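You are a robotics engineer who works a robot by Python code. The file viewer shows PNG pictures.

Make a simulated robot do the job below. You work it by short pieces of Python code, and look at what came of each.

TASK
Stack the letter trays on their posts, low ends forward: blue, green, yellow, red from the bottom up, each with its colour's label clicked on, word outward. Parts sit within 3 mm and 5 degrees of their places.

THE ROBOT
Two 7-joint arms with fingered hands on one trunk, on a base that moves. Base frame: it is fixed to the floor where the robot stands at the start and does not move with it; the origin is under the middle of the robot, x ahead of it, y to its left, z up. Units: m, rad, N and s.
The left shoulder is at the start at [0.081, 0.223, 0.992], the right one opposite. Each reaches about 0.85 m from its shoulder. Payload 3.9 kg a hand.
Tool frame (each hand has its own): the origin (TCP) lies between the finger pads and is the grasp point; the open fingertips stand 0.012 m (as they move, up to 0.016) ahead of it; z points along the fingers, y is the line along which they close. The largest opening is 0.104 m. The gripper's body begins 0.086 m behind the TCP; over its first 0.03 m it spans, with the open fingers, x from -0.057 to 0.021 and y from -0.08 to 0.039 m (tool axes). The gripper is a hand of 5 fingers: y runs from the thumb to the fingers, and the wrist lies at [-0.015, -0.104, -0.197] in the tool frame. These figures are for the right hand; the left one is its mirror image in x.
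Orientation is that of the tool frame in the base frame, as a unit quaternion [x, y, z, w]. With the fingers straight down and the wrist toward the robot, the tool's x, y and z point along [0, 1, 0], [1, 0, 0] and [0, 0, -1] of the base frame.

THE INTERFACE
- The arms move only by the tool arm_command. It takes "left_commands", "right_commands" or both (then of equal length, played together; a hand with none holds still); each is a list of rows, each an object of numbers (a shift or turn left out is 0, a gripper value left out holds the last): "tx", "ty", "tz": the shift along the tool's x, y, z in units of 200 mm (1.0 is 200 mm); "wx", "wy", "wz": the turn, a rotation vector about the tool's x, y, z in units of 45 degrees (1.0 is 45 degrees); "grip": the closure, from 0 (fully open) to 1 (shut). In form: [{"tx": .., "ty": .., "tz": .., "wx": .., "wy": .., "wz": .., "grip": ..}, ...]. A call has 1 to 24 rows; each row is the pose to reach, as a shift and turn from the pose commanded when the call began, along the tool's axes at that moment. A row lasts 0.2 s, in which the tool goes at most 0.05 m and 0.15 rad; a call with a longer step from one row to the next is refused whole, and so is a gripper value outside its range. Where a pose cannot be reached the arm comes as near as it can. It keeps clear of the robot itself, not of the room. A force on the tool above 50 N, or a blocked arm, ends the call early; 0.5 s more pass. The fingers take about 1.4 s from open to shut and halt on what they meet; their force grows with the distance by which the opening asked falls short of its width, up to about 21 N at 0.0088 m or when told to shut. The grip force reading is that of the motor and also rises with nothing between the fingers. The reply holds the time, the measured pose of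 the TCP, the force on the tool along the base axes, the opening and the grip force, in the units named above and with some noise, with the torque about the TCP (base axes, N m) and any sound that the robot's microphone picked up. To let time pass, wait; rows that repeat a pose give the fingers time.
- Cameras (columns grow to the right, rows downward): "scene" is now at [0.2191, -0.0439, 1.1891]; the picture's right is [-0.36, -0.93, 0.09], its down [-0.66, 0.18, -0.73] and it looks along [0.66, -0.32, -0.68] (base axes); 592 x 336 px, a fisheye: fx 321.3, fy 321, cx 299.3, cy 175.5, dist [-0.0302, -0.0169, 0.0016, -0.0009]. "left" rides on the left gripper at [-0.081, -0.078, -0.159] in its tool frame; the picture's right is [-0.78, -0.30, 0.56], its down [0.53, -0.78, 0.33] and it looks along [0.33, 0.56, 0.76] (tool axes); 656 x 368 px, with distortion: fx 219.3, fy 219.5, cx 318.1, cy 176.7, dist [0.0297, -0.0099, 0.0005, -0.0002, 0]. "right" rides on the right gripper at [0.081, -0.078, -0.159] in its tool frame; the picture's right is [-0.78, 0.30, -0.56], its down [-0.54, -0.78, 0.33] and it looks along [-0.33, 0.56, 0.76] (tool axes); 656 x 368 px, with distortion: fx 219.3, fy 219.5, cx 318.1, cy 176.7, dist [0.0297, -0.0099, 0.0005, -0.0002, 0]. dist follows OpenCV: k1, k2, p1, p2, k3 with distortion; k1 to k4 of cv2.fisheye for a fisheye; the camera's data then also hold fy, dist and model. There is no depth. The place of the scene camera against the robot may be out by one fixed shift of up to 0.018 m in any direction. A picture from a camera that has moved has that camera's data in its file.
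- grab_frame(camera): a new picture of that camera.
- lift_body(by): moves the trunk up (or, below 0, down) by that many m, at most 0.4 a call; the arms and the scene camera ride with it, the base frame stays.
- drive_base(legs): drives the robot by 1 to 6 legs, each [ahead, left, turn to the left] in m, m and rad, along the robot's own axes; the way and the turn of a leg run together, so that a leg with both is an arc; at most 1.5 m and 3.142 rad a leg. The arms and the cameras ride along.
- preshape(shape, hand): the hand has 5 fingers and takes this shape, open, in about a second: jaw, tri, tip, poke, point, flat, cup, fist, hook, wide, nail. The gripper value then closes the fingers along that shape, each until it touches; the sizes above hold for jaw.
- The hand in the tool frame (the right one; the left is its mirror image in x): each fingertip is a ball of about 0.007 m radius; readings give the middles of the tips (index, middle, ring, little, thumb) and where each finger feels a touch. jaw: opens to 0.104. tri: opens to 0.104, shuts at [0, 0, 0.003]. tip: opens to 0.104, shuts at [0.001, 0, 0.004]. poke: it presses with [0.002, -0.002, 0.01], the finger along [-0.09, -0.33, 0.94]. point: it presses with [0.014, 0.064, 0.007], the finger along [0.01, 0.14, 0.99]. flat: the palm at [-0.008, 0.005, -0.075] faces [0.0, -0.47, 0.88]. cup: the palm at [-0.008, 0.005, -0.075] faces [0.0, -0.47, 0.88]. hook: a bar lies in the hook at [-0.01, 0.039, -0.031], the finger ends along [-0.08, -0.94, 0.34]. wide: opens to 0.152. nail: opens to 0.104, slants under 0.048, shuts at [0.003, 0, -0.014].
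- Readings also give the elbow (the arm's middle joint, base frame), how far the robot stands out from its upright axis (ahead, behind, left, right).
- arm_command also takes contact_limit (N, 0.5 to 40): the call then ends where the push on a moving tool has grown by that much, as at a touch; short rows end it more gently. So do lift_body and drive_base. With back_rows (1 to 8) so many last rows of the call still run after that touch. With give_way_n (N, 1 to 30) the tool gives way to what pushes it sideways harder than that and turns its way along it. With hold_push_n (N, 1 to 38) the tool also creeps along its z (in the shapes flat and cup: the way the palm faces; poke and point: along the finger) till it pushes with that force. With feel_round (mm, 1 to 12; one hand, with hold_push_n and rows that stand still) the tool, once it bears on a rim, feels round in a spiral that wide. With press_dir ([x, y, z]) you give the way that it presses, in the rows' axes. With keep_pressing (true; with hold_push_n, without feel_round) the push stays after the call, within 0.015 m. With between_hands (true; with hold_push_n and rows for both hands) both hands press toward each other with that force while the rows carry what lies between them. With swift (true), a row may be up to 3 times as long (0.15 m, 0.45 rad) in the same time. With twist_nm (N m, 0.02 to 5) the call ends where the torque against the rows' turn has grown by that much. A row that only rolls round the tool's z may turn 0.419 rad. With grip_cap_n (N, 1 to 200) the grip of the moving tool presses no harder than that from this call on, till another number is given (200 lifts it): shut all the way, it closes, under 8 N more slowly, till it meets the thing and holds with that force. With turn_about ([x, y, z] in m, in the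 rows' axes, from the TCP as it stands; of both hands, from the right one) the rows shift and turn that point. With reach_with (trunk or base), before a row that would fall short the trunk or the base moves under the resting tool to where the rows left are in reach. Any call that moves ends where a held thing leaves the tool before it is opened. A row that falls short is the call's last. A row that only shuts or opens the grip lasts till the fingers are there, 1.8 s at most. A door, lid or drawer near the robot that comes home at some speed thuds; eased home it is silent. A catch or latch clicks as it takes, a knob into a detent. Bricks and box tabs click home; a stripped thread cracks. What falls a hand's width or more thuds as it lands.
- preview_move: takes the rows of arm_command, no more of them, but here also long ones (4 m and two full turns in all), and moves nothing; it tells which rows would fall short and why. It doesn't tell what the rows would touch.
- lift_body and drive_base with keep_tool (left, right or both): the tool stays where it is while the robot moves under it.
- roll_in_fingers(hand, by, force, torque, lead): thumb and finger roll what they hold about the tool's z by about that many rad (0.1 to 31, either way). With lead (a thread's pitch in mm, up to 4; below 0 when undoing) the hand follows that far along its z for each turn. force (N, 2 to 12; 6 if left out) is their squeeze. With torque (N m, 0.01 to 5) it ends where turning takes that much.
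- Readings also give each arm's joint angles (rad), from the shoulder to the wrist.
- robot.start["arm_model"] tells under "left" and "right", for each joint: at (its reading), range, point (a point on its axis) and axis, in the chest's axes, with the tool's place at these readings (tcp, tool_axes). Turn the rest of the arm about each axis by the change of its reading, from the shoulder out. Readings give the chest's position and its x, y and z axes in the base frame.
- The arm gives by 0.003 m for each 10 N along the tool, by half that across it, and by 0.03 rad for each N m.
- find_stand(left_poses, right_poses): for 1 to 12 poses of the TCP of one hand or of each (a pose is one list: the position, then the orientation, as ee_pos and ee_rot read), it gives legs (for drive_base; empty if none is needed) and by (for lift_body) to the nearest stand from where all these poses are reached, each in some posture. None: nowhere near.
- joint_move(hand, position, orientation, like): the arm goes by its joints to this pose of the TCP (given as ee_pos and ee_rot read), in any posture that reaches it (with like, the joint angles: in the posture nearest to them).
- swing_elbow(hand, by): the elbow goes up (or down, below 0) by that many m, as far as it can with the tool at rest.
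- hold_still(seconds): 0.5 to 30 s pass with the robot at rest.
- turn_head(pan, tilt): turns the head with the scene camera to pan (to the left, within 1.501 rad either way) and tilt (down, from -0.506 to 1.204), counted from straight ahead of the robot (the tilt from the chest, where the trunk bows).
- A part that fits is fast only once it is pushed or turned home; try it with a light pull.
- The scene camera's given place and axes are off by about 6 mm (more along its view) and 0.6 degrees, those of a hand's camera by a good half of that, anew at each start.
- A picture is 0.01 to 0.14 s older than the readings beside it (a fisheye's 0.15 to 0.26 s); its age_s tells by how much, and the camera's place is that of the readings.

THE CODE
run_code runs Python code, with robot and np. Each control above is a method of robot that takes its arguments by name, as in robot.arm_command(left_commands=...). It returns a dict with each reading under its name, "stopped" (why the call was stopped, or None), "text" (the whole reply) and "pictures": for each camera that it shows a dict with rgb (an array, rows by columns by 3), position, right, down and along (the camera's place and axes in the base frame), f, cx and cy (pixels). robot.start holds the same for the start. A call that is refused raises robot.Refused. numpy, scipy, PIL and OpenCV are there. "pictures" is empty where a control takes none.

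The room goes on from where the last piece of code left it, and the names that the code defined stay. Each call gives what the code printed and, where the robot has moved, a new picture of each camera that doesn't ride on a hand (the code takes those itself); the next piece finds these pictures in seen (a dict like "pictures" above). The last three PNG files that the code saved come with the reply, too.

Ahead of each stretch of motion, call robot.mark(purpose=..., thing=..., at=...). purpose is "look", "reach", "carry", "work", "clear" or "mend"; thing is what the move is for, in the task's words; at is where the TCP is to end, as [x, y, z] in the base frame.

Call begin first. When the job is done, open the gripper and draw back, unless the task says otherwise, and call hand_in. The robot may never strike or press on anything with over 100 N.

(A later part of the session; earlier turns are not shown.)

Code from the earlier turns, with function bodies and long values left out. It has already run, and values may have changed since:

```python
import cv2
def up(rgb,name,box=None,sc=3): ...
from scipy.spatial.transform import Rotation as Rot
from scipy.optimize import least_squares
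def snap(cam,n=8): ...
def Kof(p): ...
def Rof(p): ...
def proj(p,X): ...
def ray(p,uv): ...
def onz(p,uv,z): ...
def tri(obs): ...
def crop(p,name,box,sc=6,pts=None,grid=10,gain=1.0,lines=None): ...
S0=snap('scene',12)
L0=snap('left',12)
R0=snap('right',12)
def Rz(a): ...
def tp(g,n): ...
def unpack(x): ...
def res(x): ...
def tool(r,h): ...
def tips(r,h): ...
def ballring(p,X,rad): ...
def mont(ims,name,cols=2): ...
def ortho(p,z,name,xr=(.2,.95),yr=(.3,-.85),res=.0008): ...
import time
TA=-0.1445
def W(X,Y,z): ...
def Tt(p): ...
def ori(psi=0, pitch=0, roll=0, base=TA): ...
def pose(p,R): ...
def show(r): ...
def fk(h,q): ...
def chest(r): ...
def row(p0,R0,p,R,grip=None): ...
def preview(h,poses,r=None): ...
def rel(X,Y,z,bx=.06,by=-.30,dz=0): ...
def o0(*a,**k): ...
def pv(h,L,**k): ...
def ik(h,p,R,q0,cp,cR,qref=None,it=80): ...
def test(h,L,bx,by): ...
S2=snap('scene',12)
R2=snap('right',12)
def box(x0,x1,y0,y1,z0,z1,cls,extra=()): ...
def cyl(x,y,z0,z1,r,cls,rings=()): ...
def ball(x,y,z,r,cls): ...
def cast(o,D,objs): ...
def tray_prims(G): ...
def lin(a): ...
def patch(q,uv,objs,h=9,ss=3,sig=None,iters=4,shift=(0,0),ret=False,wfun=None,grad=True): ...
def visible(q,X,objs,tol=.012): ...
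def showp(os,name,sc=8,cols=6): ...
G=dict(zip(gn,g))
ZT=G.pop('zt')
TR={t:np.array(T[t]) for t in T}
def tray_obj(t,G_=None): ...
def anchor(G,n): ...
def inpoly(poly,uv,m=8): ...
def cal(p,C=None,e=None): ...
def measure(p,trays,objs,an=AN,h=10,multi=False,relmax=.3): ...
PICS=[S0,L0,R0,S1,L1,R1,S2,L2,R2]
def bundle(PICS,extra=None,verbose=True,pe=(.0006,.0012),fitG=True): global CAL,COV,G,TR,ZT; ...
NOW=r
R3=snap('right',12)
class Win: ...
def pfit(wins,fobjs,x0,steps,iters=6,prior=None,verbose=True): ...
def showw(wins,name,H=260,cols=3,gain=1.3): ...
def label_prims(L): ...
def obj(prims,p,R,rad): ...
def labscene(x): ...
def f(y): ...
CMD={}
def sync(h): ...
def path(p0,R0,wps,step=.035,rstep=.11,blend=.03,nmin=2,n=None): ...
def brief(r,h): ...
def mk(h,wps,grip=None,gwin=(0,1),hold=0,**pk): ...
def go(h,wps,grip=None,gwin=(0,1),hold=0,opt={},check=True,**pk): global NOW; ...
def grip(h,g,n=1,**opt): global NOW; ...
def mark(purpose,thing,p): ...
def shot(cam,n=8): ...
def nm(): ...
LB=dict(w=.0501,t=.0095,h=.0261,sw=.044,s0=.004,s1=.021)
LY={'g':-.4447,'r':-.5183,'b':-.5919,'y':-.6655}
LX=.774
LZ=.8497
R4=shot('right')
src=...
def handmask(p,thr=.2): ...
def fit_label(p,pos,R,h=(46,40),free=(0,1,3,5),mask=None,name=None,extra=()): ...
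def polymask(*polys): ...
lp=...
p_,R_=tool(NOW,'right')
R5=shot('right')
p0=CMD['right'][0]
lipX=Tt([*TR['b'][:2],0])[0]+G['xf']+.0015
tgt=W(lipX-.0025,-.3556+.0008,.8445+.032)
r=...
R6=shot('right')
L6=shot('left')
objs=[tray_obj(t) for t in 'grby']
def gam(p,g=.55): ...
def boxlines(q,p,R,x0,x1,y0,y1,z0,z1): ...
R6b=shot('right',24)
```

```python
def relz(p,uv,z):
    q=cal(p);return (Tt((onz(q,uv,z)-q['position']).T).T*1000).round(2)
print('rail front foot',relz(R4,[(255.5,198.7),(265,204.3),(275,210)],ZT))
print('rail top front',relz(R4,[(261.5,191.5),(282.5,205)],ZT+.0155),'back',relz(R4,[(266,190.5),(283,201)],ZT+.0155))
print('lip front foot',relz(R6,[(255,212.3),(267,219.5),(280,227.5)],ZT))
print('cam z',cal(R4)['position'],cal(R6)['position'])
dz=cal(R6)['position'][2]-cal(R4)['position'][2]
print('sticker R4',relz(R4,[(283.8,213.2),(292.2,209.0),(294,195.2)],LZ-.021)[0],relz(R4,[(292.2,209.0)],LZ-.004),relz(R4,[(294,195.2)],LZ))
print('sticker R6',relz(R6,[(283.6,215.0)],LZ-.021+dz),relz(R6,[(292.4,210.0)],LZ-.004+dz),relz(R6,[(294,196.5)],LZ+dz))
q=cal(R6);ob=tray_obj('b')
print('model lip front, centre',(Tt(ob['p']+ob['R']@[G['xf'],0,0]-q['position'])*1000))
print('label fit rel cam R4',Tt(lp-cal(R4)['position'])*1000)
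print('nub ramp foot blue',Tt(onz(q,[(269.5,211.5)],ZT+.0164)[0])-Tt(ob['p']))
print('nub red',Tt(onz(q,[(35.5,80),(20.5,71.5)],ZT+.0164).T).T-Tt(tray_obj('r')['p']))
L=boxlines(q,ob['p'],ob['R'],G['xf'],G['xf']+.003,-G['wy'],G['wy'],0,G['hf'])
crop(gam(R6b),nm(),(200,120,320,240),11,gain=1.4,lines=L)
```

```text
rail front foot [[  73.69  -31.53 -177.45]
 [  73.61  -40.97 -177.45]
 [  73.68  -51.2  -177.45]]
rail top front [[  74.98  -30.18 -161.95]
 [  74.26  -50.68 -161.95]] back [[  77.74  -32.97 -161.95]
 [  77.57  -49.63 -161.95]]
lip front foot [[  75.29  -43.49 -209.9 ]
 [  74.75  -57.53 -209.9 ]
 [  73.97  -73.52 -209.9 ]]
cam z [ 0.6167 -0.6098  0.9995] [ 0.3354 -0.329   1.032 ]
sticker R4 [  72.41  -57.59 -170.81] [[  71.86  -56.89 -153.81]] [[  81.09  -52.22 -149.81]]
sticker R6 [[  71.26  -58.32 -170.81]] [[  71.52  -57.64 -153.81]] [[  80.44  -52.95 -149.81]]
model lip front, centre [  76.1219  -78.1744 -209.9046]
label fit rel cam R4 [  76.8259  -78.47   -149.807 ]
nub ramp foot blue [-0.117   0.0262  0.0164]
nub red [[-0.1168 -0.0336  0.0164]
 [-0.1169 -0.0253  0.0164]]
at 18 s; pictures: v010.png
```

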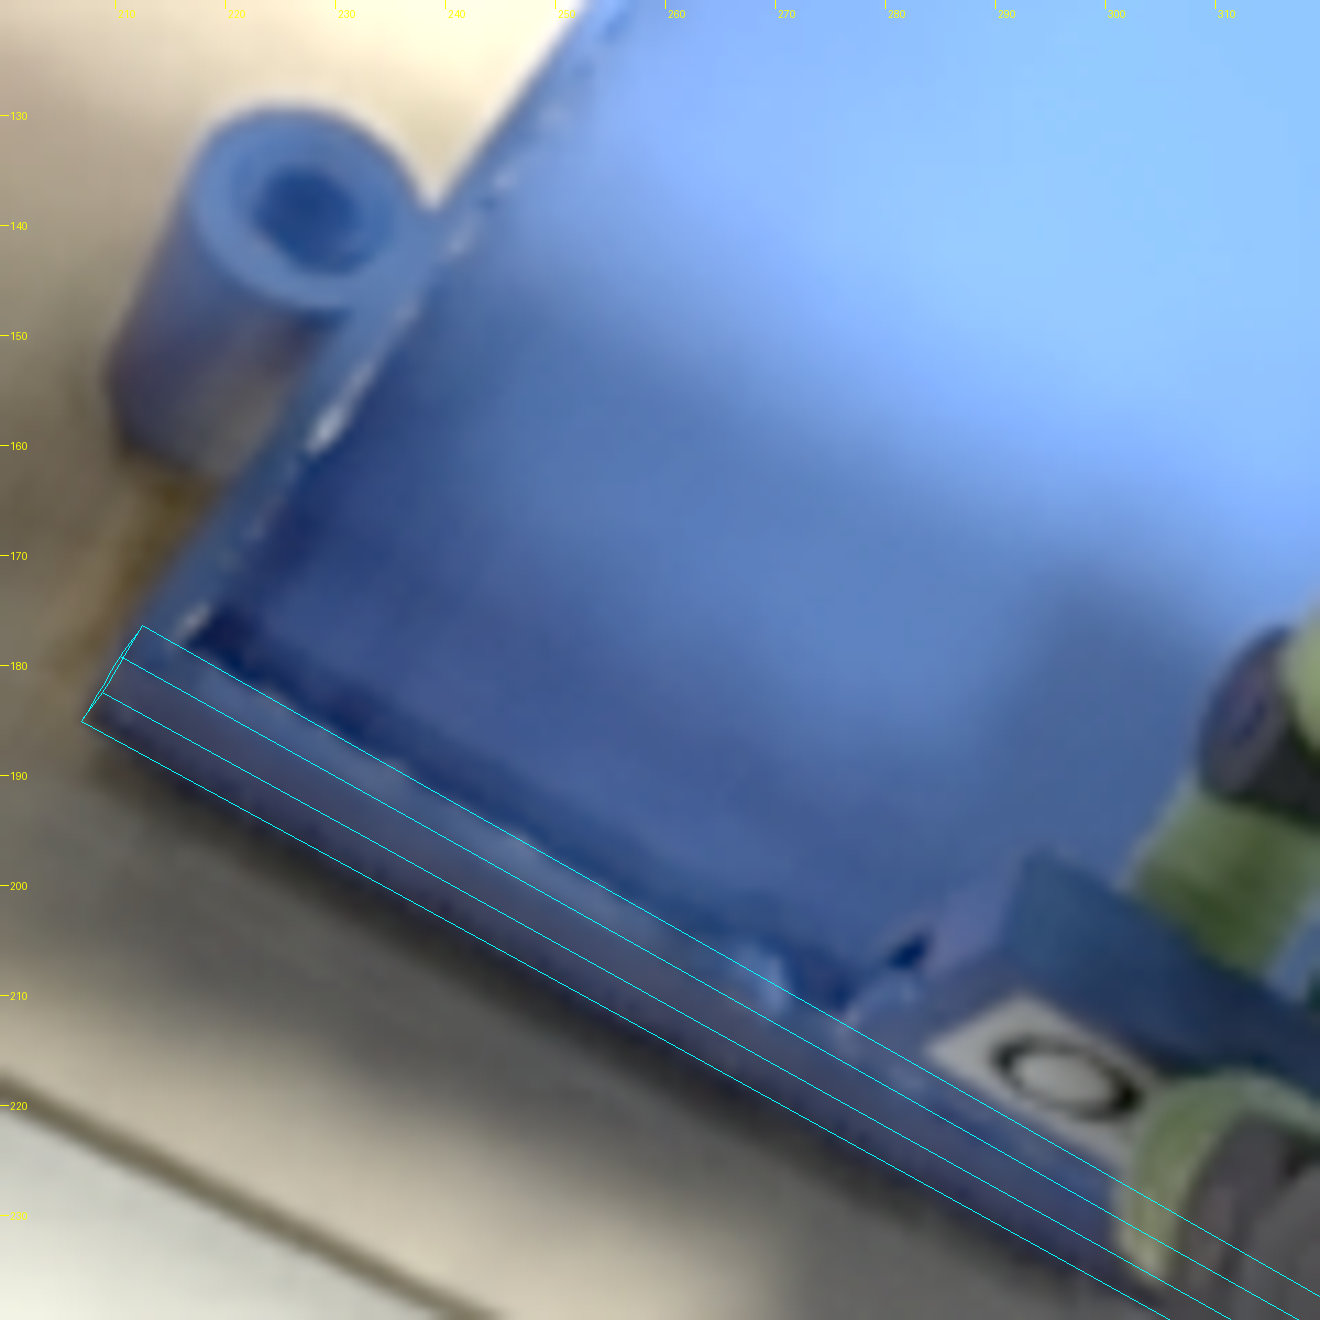

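```python
p0=CMD['right'][0];p1=p0+W(.0016,.0008,-.011);p2=p1+[0,0,-.024]
mark('carry','blue label',p2)
r=go('right',[(p1,ori(0)),(p2,ori(0))],opt=dict(contact_limit=6),step=.005,blend=0)
print(r['right_fingertips'])
R7=shot('right',16);crop(gam(R7),nm(),(200,120,360,260),9,gain=1.4)
```

```text
right t 20.4 T [ 456.  -354.3  854.8] rot [-0.   0.2  0. ] F [-0.4 -0.8  2. ] M [ 0.02 -0.03  0.02] w 0.0109 gf 20.4 elb [ 0.38 -0.66  0.98] stop stopped in row 8 (right hand): the force on the tool changed by as much as was asked; the commanded pose now lies on the row's line, as far along as the tool got
   > right_touch: [[0.0081, 0.0105, 0.0029], [-0.0089, 0.0092, 0.0033], -, -, [-0.0007, 0.0005, 0.0019]]
   > right joints allow a turn about the tool's z of: [1.222, -4.538]
   > stopped in row 8 (right hand): the force on the tool changed by as much as was asked; the commanded pose now lies on the row's line, as far along as the tool got
[[0.0076, 0.0156, 0.0031], [-0.0082, 0.0149, 0.0025], [-0.0251, -0.0038, -0.0659], [-0.0365, -0.0058, -0.0696], [0.0, -0.0042, 0.0006]]
at 20 s; pictures: scene, v011.png
```

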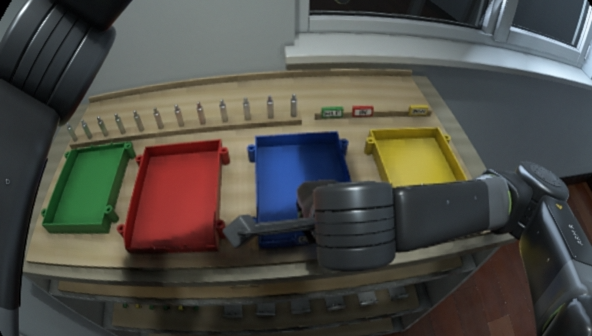

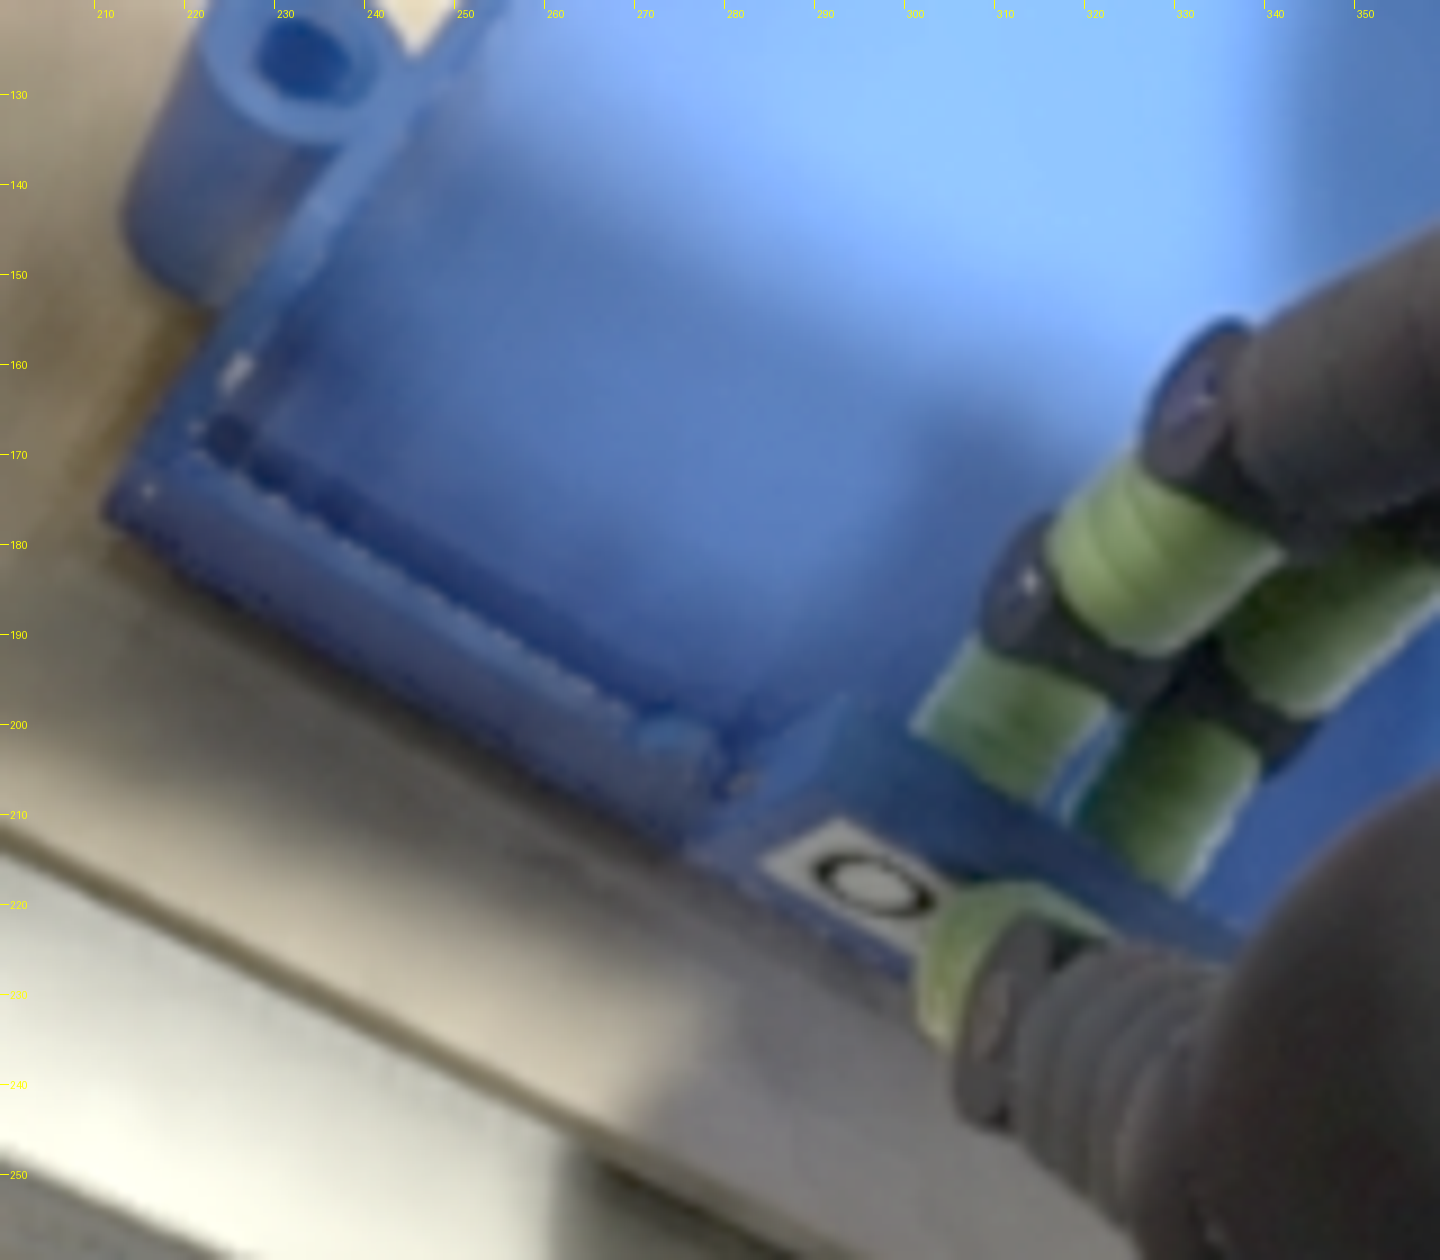

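```python
objs=[tray_obj(t) for t in 'grby']
R7['m']=measure(R7,'rb',objs,multi=True,h=16,relmax=.4);print([(m[0],m[1],m[4].round(2),round(m[5],2)) for m in R7['m']])
def regis(p,ms,prior=(.0015,.002)):
    """per-picture pose error from matched anchors"""
    X=np.array([tray_obj(m[0])['p']+tray_obj(m[0])['R']@anchor(G,m[1]) for m in ms]);uv=np.array([m[2] for m in ms]);w=np.array([1/.2 if m[1].isupper() else 1/.7 for m in ms])[:,None]
    so=least_squares(lambda e:np.r_[((proj(cal(p,e=e),X)-uv)*w).ravel(),e[:3]/prior[0],e[3:]/prior[1]],np.zeros(6),loss='soft_l1',x_scale=.001);p['e']=so.x;print('regis',(so.x*1000).round(2))
regis(R7,R7['m'])
q=cal(R7);ob=tray_obj('b');print('model lip front, centre',(Tt(ob['p']+ob['R']@[G['xf'],0,0]-q['position'])*1000))
lpos=q['position']+W(.0758,-.0792,-.1498)
L=boxlines(q,ob['p'],ob['R'],G['xf'],G['xf']+.003,-G['wy'],G['wy'],0,G['hf'])
L2_=boxlines(q,lpos,Rz(TA),-.00475,.00475,-.025,.025,-.026,0)
R7b=shot('right',30)
mont([crop(gam(R7b),None,(255,185,305,230),18,gain=1.6,lines=L+L2_),crop(gam(R7b),None,(255,185,305,230),18,gain=1.6)],nm())
```

```text
[('r', 'FR', array([1.39, 1.75]), np.float64(0.28)), ('r', 'frb', array([0.64, 3.53]), np.float64(0.26)), ('b', 'BL', array([ 0.14, -0.16]), np.float64(0.22)), ('b', 'FL', array([-0.53, -0.87]), np.float64(0.17)), ('b', 'flb', array([-3.27,  3.03]), np.float64(0.25))]
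regis [ 0.64 -0.87 -0.93 -3.36 -2.88  0.64]
model lip front, centre [  74.5385  -77.9948 -188.9122]
at 20 s; pictures: v012.png
```

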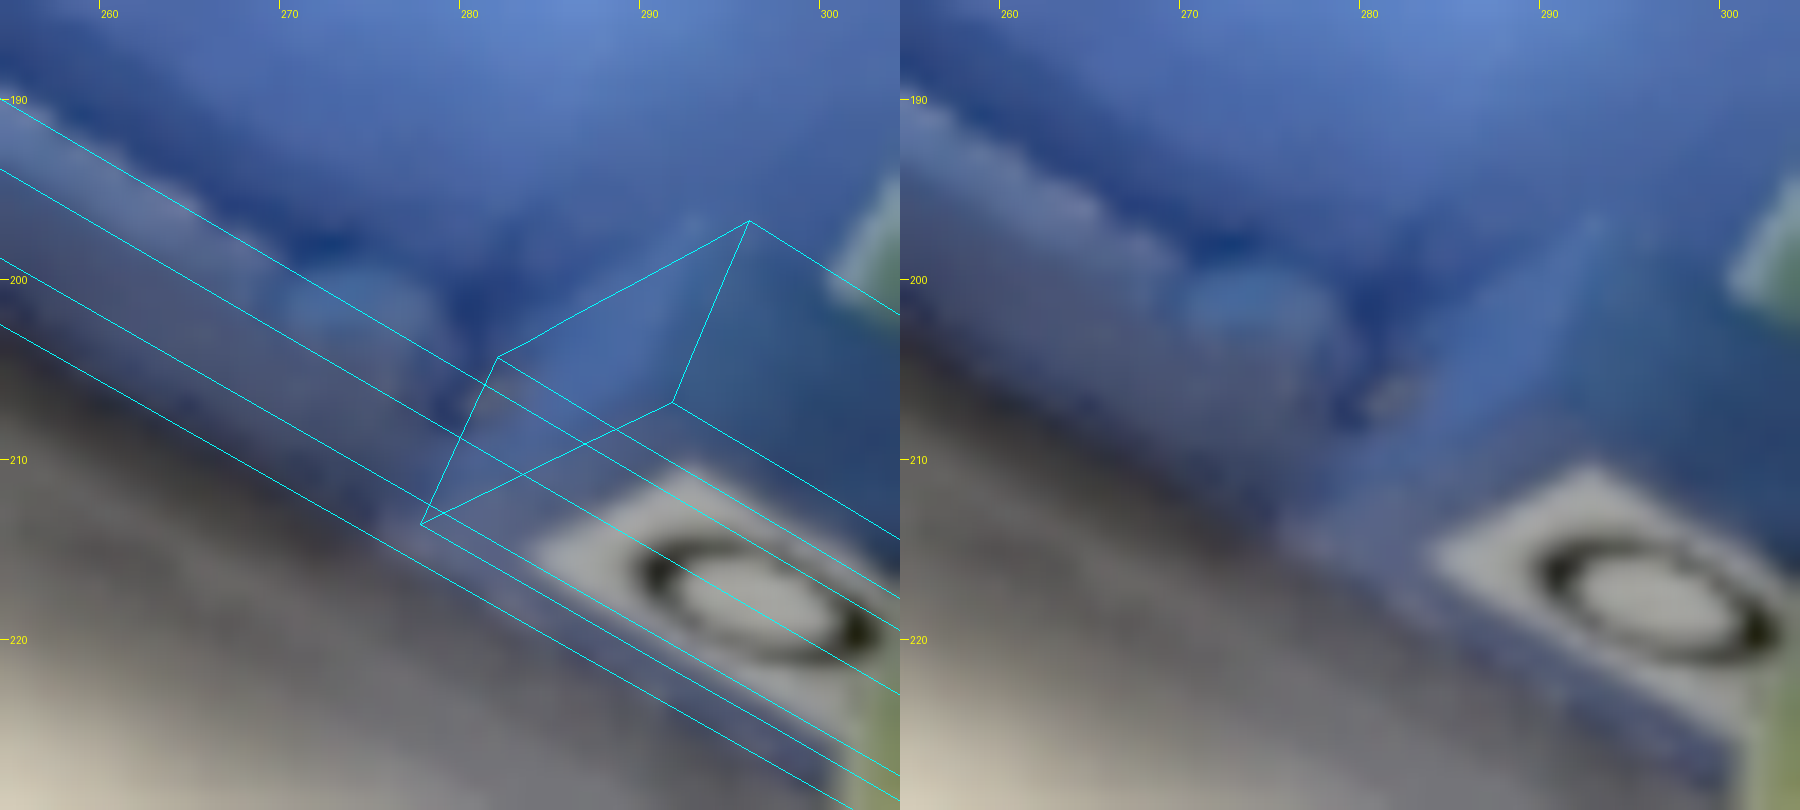

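```python
p0=CMD['right'][0];p2=p0+[0,0,-.015]
mark('work','blue label',p2+[0,0,.004])
r=go('right',[(p2,CMD['right'][1])],opt=dict(contact_limit=16),step=.002,blend=0)
print(r['right_fingertips'])
R8=shot('right',16);crop(gam(R8),nm(),(200,120,360,260),9,gain=1.4)
```

```text
right t 22.3 T [ 457.6 -354.5  854.1] rot [ 0.3 -0.4  0. ] F [ 0.  -0.9  2.9] M [ 0.   -0.02  0.  ] w 0.0099 gf 21.0 elb [ 0.38 -0.67  0.99] stop stopped in row 7 (right hand): the force on the tool changed by as much as was asked; the commanded pose now lies on the row's line, as far along as the tool got
   > right_touch: [[0.0079, 0.0105, 0.0026], [-0.0087, 0.01, 0.0029], -, -, [0.0005, 0.0006, 0.0028]]
   > right joints allow a turn about the tool's z of: [1.222, -4.538]
   > stopped in row 7 (right hand): the force on the tool changed by as much as was asked; the commanded pose now lies on the row's line, as far along as the tool got
[[0.0088, 0.0143, 0.0039], [-0.0082, 0.0149, 0.0025], [-0.0251, -0.0038, -0.0659], [-0.0365, -0.0058, -0.0696], [0.0, -0.0042, 0.0006]]
at 22 s; pictures: scene, v013.png
```

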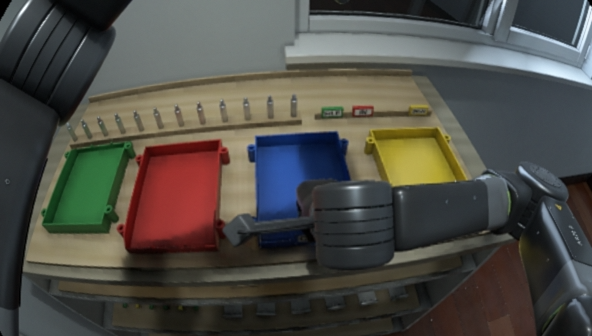

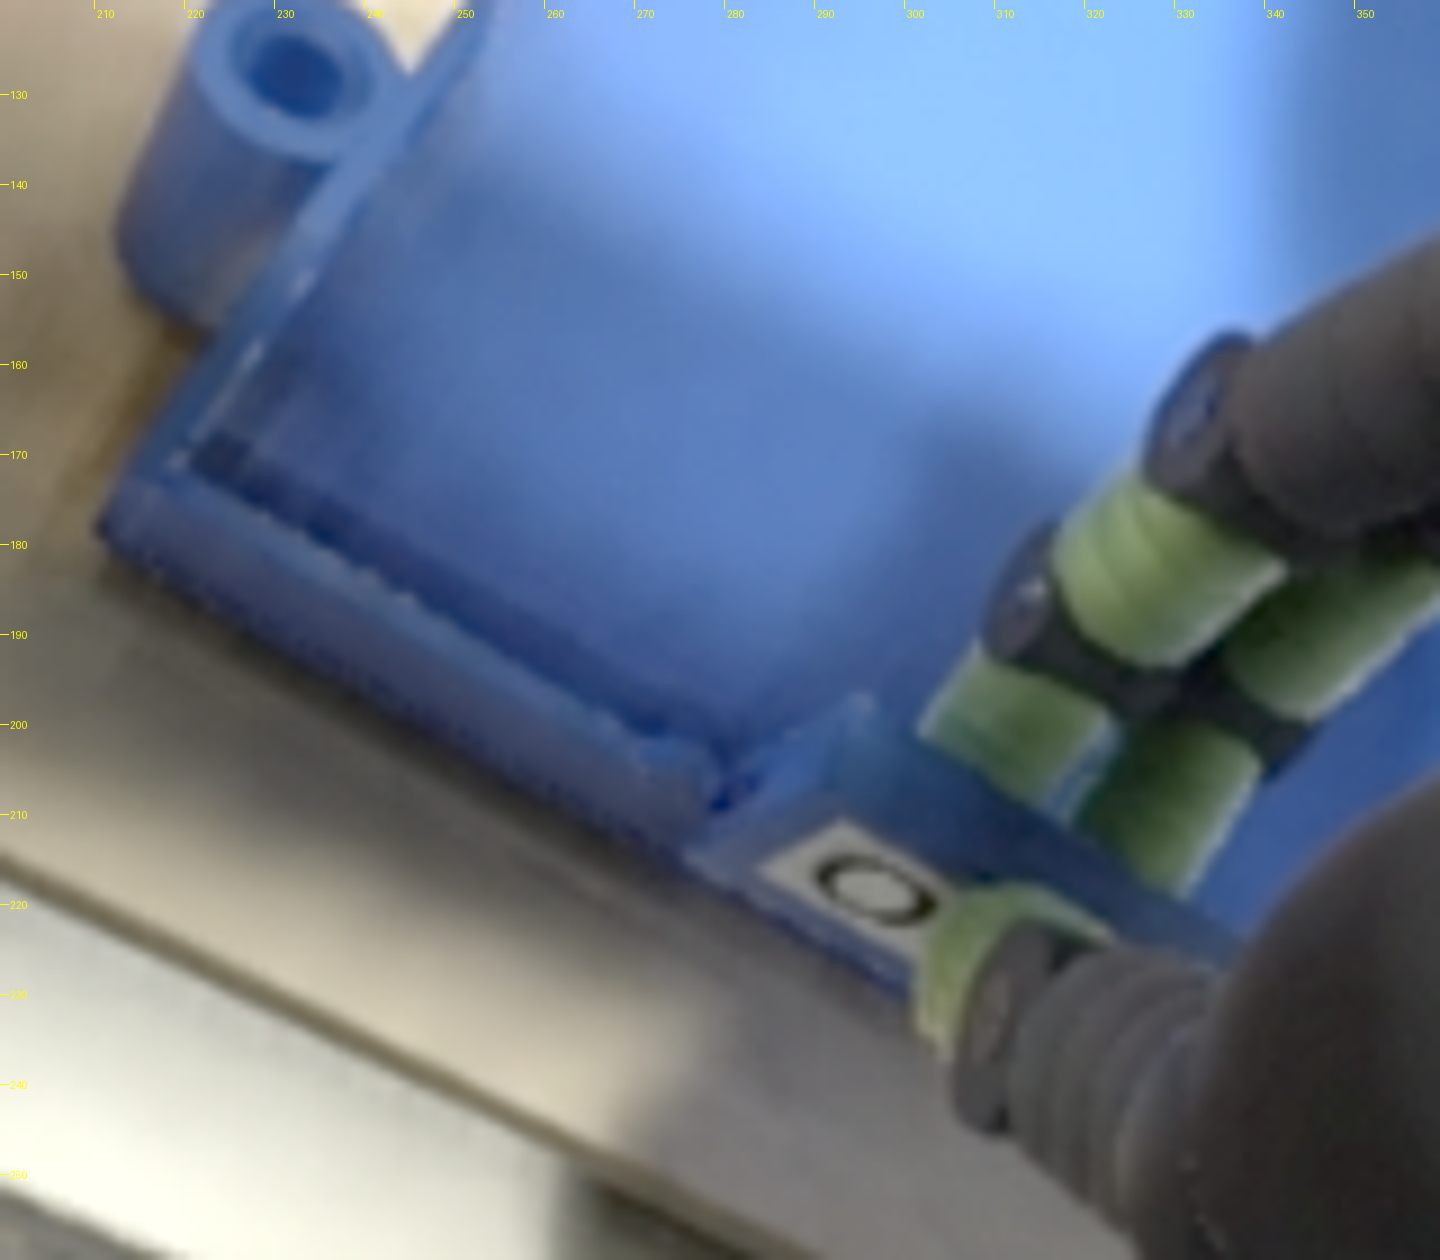

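```python
R8b=shot('right',30)
def enh(p,box,sc,lines=None,pts=None,g=.6):
    q=dict(p);a=(p['f32']/255)**g;sub=a[box[1]:box[3],box[0]:box[2]];lo,hi=np.percentile(sub,.5),np.percentile(sub,97)
    q['rgb']=(255*np.clip((a-lo)/(hi-lo),0,1)).astype(np.uint8);return crop(q,None,box,sc,lines=lines,pts=pts,grid=5)
bx_=(258,188,302,224)
mont([enh(R5,bx_,20),enh(R6b,bx_,20),enh(R7b,bx_,20),enh(R8b,bx_,20)],nm())
# tray shape: lip height and thickness from well lit corners
def trayfit(keys,wins,steps,**k):
    def f(x):
        G_=dict(G);G_.update(zip(keys,x));return [tray_obj(t,G_) for t in 'grby']
    x,sd=pfit(wins,f,[G[k] for k in keys],steps,**k);print({k:(round(a*1000,2),round(b*1000,2)) for k,a,b in zip(keys,x,sd)});return dict(zip(keys,x))
def aw(p,t,loc,h,**k):
    ob=tray_obj(t);return Win(p,proj(cal(p),ob['p']+ob['R']@np.array(loc))[0],h,**k)
wins=[aw(p,t,(G['xf']+.005,s*.078,.012),12) for p,t,s in((S0,'r',1),(S0,'r',-1),(S0,'b',1),(R0,'r',1),(R0,'r',-1),(R0,'b',1),(S2,'y',1),(R2,'y',1),(R2,'b',-1),(L0,'r',-1))]
t0=time.time();d=trayfit(['hf','t','xf','xs','wy'],wins,[.0006,.0004,.0004,.001,.0004],iters=3);print(time.time()-t0)
showw(wins,nm())
```

```text
it 2 rms [np.float64(0.0216), np.float64(0.0151), np.float64(0.0126), np.float64(0.0152), np.float64(0.0118), np.float64(0.0144), np.float64(0.0132), np.float64(0.023), np.float64(0.0076), np.float64(0.0081)]
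{'hf': (np.float64(15.79), np.float64(0.18)), 't': (np.float64(2.75), np.float64(0.11)), 'xf': (np.float64(-117.42), np.float64(0.06)), 'xs': (np.float64(-98.73), np.float64(0.77)), 'wy': (np.float64(84.59), np.float64(0.07))}
18.520846843719482
at 22 s; pictures: v014.png, v015.png
```

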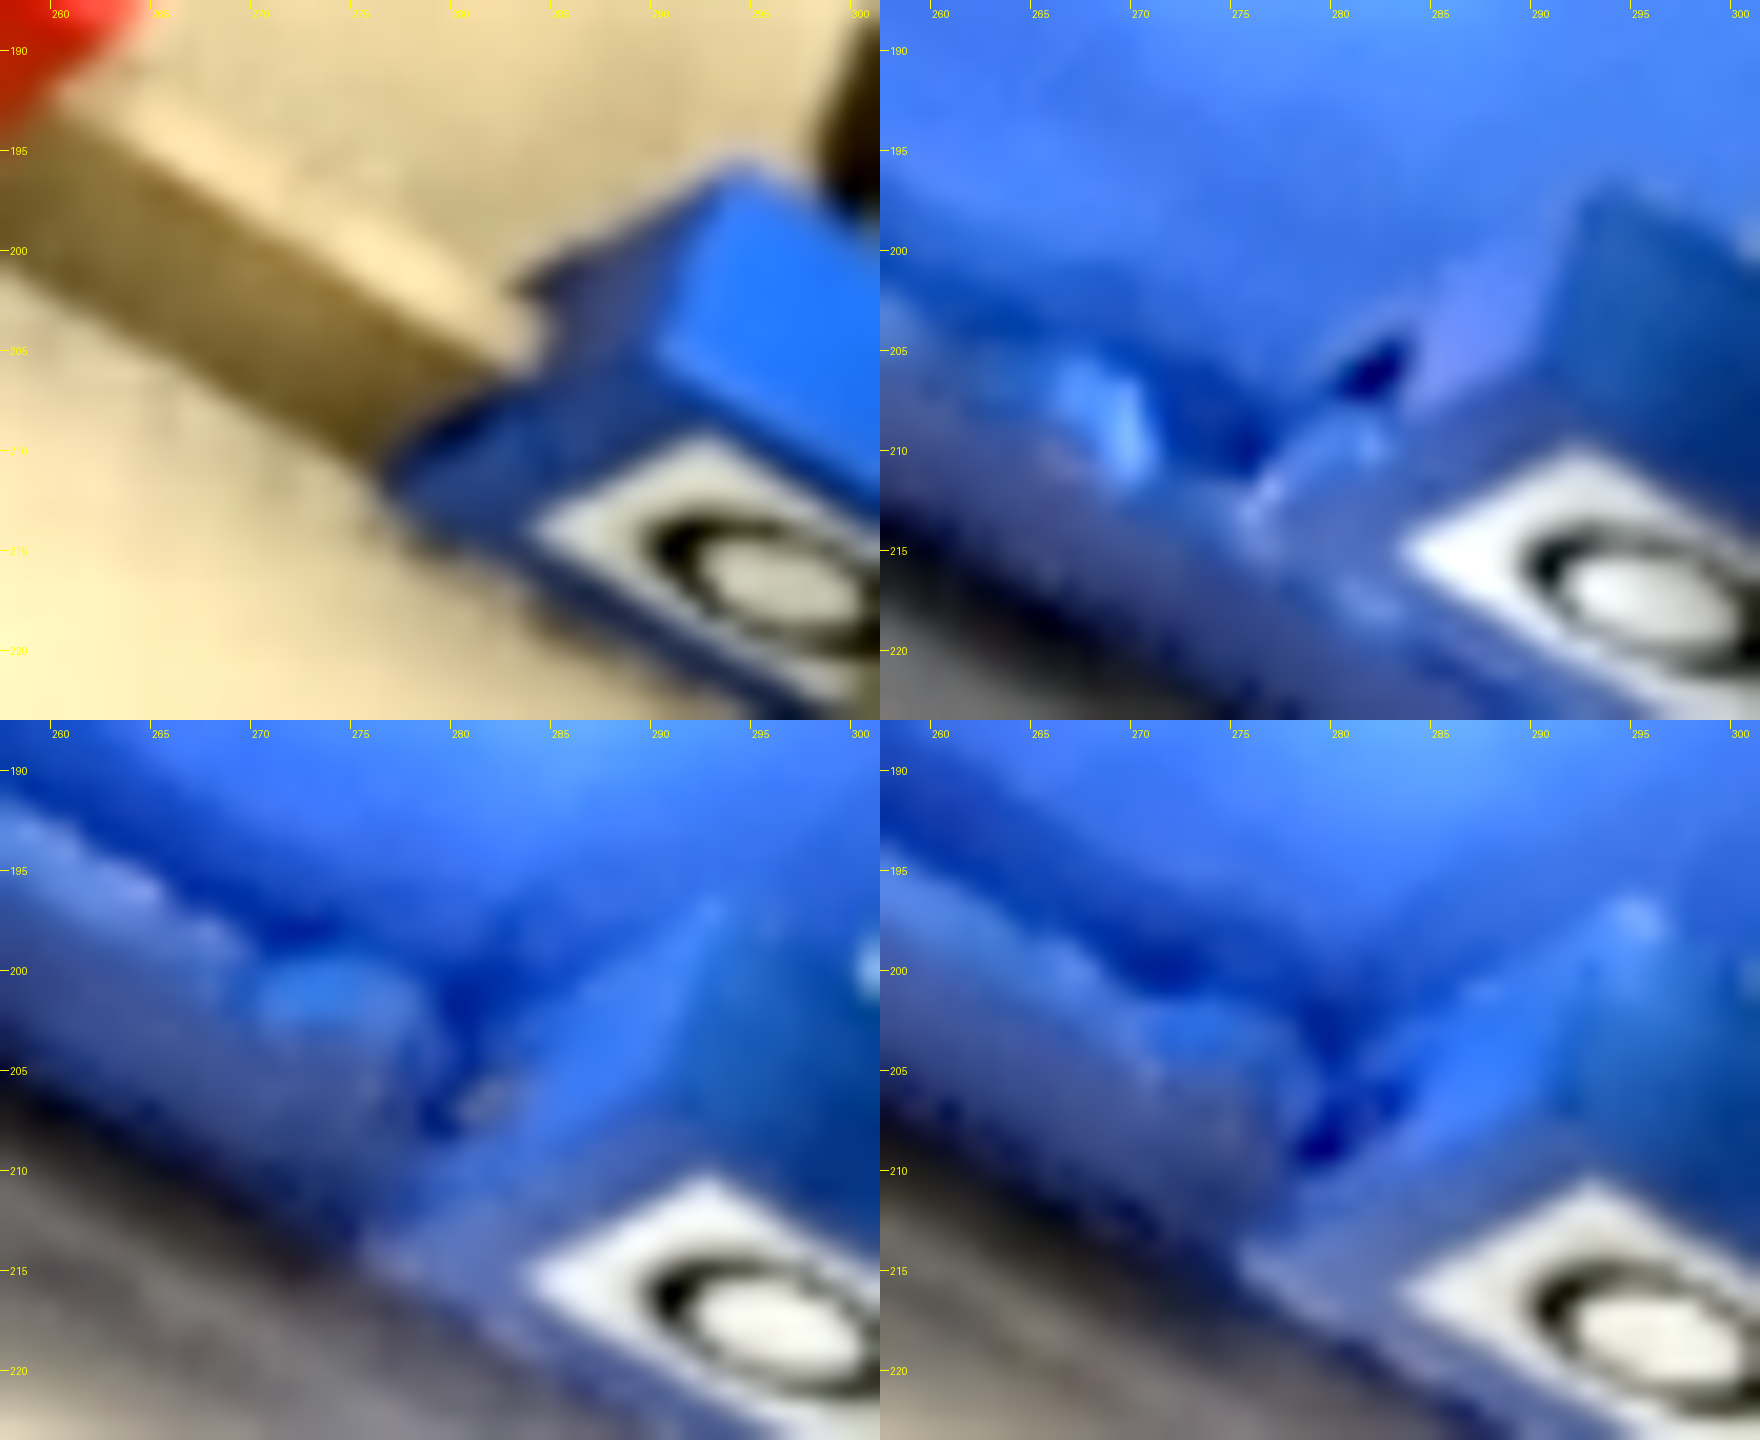

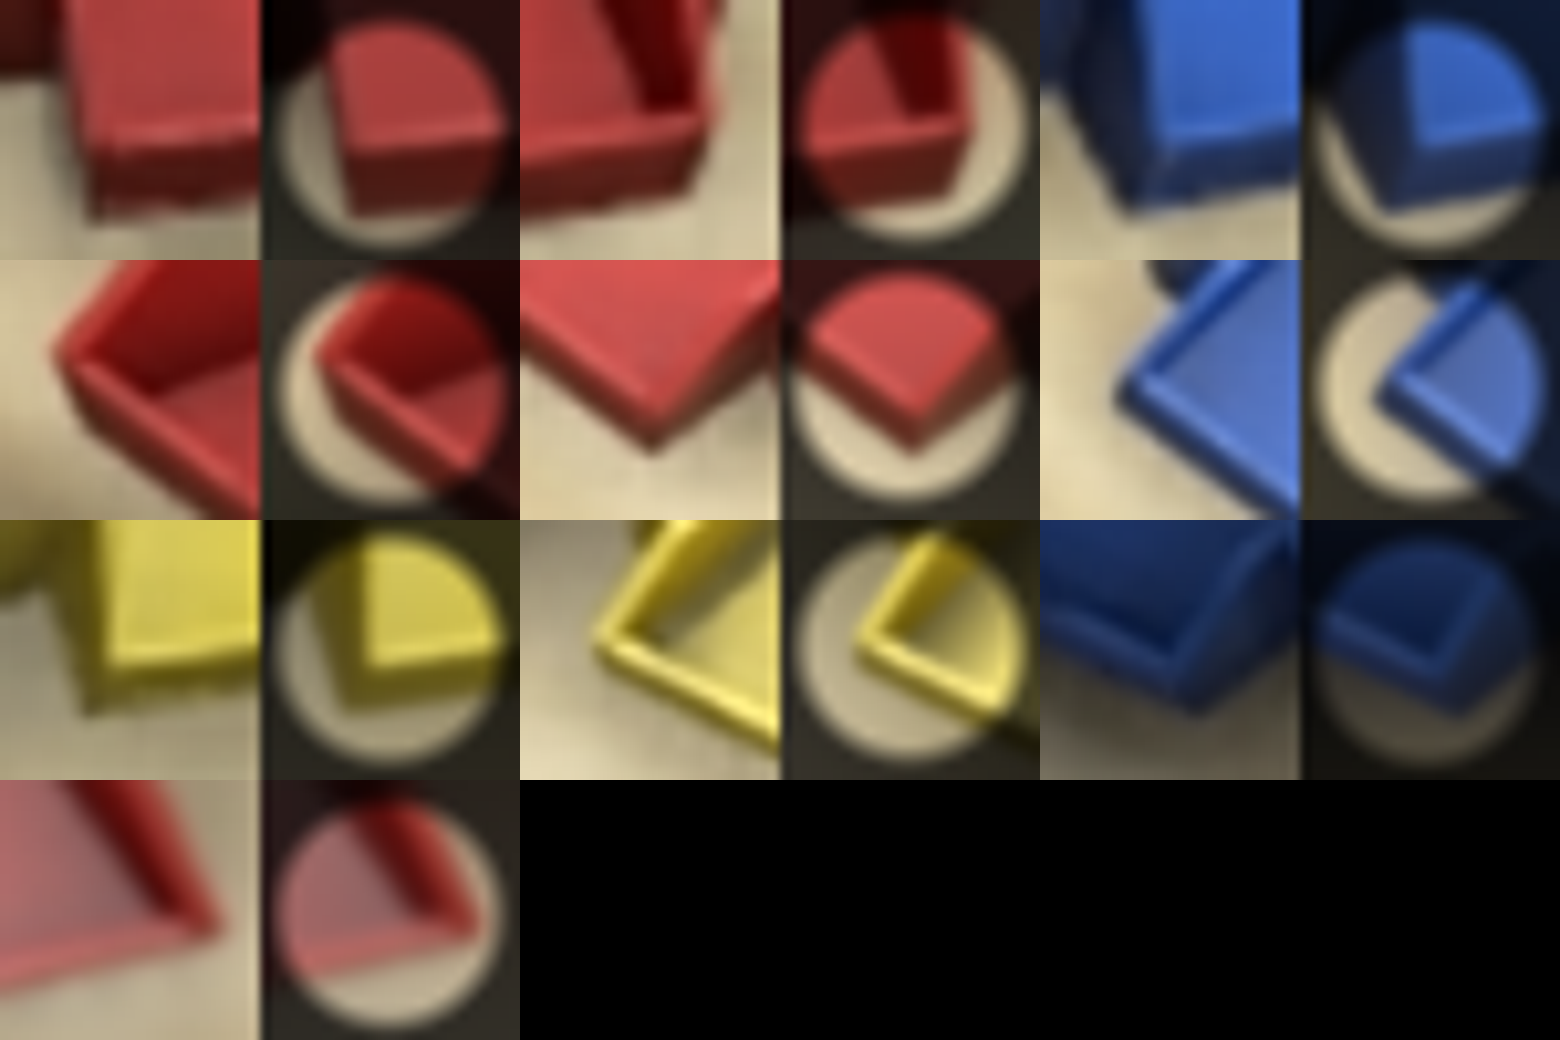

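```python
G.update(hf=.0159,t=.0029,xs=-.0985)
R7.pop('e',None)
z5=cal(R5)['position'][2]
for n,p,band,stb,stt,foot in(('R5',R5,(265,193.5),(283.7,214.0),(292.7,209),(265,204)),('R6',R6,(260,205),(283.5,215),(292.4,210),(260,214.5)),('R7',R7,(260,194.5),(283.5,215.3),(292.5,210.2),(260,205)),('R8',R8,(260,196),(283.3,216),(292.7,210.5),(260,206.5))):
    q=cal(p);dz=q['position'][2]-z5
    a=Tt(onz(q,[band],ZT+.016)[0]);b=Tt(onz(q,[stb],LZ-.021+dz)[0]);c=Tt(onz(q,[stt],LZ-.004+dz)[0]);f=Tt(onz(q,[foot],ZT)[0])
    print(n,'dz %.1f band X %.1f foot %.1f sticker bottom X %.1f Y %.1f top X %.1f Y %.1f | band-sticker %.1f foot-sticker %.1f'%tuple(1000*np.array([dz,a[0],f[0],b[0],b[1],c[0],c[1],a[0]-b[0],f[0]-b[0]])))
def railf(x): return [obj([box(-x[3]/2,x[3]/2,-.3,0,0,x[2],0)],W(x[0],x[1],ZT),Rz(TA),.31)]+[obj(label_prims(LB),W(LX,LY['g'],LZ),Rz(TA),.05)]
x0=[.774,-.404,.015,.003]
wins=[Win(p,proj(cal(p),W(.774,-.408,ZT+.008))[0],h) for p,h in((S0,7),(S2,7),(R0,7),(R2,7),(R3,14),(R6,8),(L0,10))]
x,sd=pfit(wins,railf,x0,[.0005,.001,.0007,.0005],iters=5);print(x*1000,sd*1000);showw(wins,nm())
```

```text
R5 dz 0.0 band X 773.5 foot 772.5 sticker bottom X 770.4 Y -572.2 top X 770.7 Y -571.7 | band-sticker 3.0 foot-sticker 2.1
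R6 dz 32.7 band X 457.2 foot 455.1 sticker bottom X 450.4 Y -335.4 top X 450.7 Y -334.8 | band-sticker 6.7 foot-sticker 4.6
R7 dz 10.3 band X 457.5 foot 456.0 sticker bottom X 451.6 Y -335.8 top X 452.1 Y -335.2 | band-sticker 5.9 foot-sticker 4.4
R8 dz 10.4 band X 458.6 foot 457.0 sticker bottom X 453.0 Y -334.4 top X 453.9 Y -334.1 | band-sticker 5.5 foot-sticker 4.0
it 4 rms [np.float64(0.014), np.float64(0.0175), np.float64(0.016), np.float64(0.0183), np.float64(0.0214), np.float64(0.0212), np.float64(0.0107)]
[ 772.1319 -405.8504   17.3849    3.1683] [0.181  0.1978 0.3232 0.3313]
at 22 s; pictures: v016.png
```

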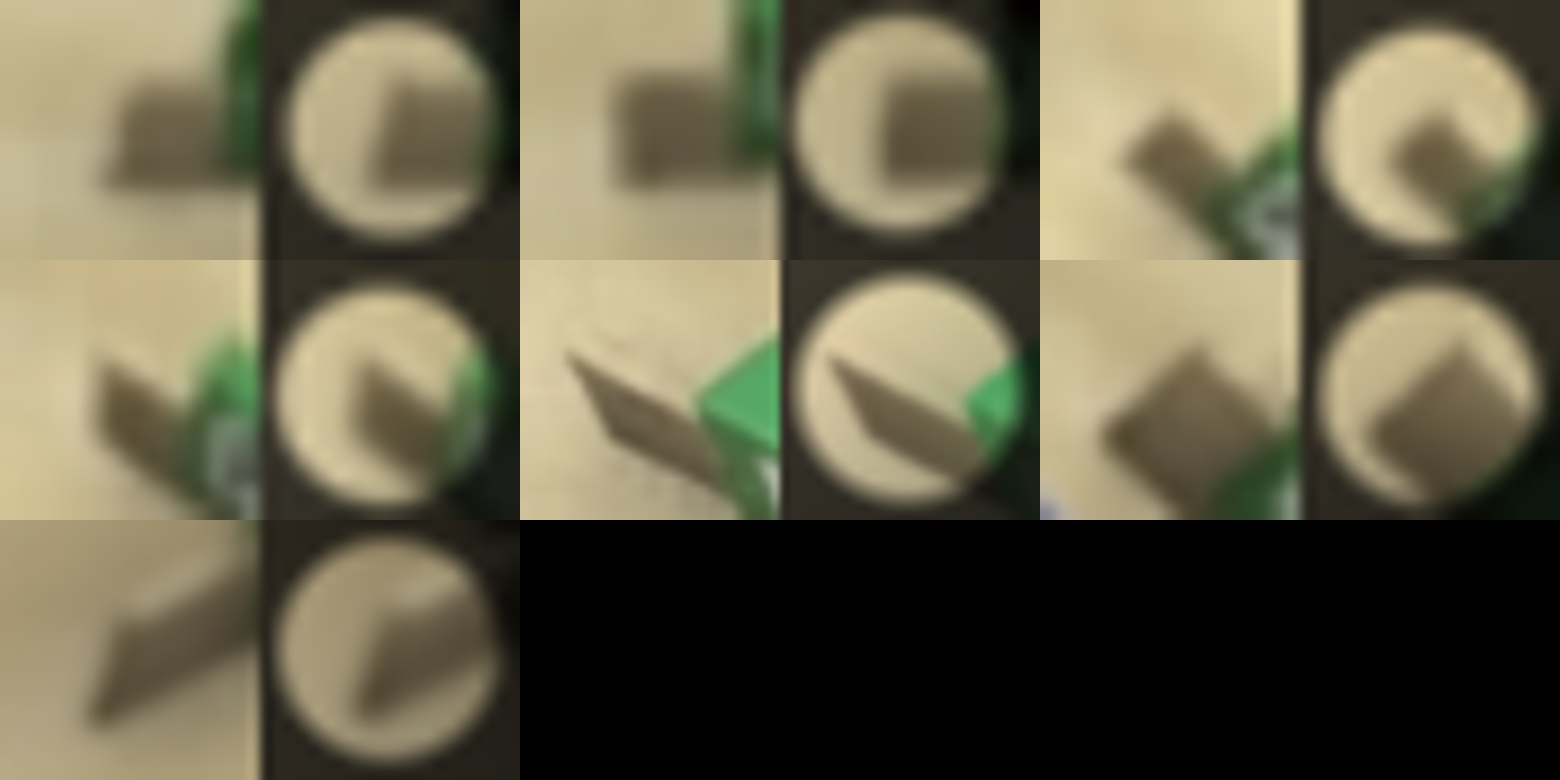

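```python
p0,R0_=CMD['right'];p1=p0+W(.0022,0,.002);p2=p1+[0,0,-.017]
mark('mend','blue label',p2+[0,0,.004])
rows=[row(p0,R0_,p0+[0,0,.002],R0_),row(p0,R0_,p1,R0_),row(p0,R0_,p1,R0_)]+[row(p0,R0_,p1-[0,0,.002*k],R0_) for k in range(1,10)]
r=robot.arm_command(right_commands=rows,contact_limit=18);NOW=r;sync('right');brief(r,'right')
R9=shot('right',20);enh(R9,(240,170,320,235),16).save(nm())
```

```text
right t 24.8 T [ 459.1 -353.9  854.3] rot [ 0.4 -0.5 -0.2] F [-0.5 -0.5  4.9] M [ 0.01  0.02 -0.01] w 0.0104 gf 21.4 elb [ 0.38 -0.66  0.98] stop stopped in row 10 (right hand): the force on the tool changed by as much as was asked; the commanded pose now lies on the row's line, as far along as the tool got
   > right_touch: [[0.0079, 0.0088, 0.0037], [-0.0092, 0.0107, 0.0031], -, -, [-0.0016, 0.0006, 0.0022]]
   > right joints allow a turn about the tool's z of: [1.222, -4.538]
   > stopped in row 10 (right hand): the force on the tool changed by as much as was asked; the commanded pose now lies on the row's line, as far along as the tool got
at 25 s; pictures: scene, v017.png
```

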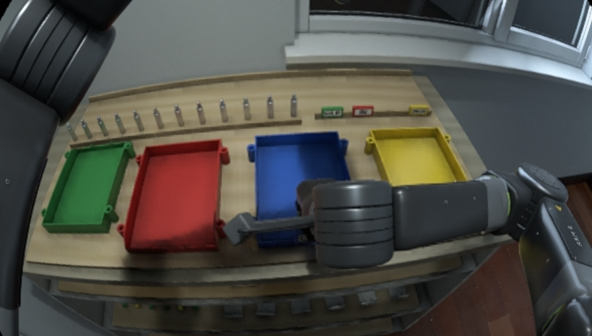

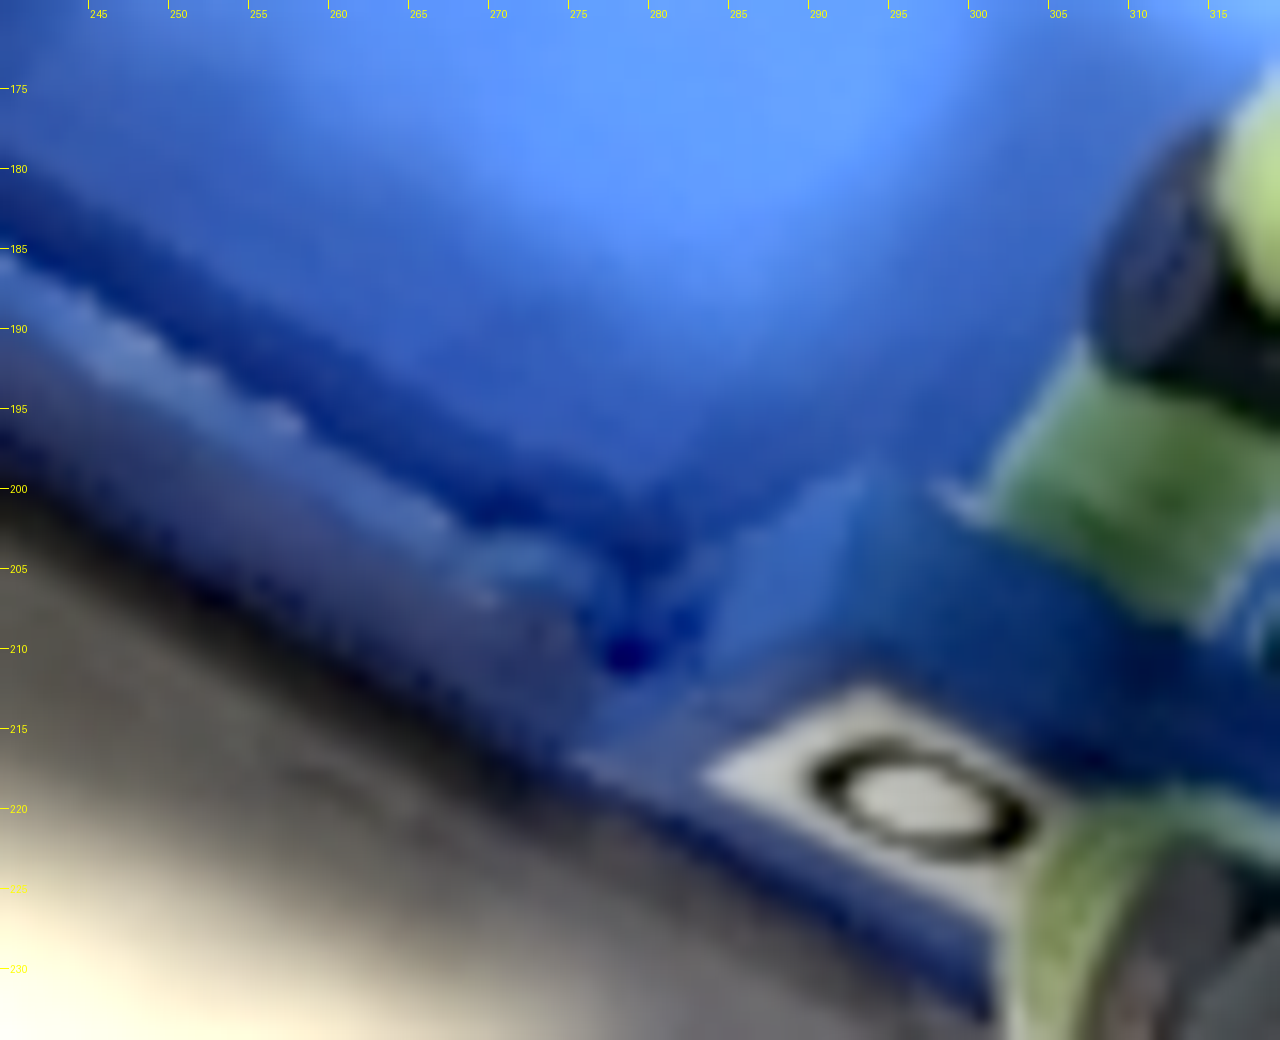

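```python
mont([enh(R6b,(365,78,435,140),14,g=.9),enh(R4,(100,95,200,165),11,g=.9),enh(R4,(190,135,290,205),11,g=.9),enh(R3,(240,205,325,275),13,g=.8)],nm())
up(R4['rgb'],nm(),sc=2.5)
```

```text
at 25 s; pictures: v019.png
```

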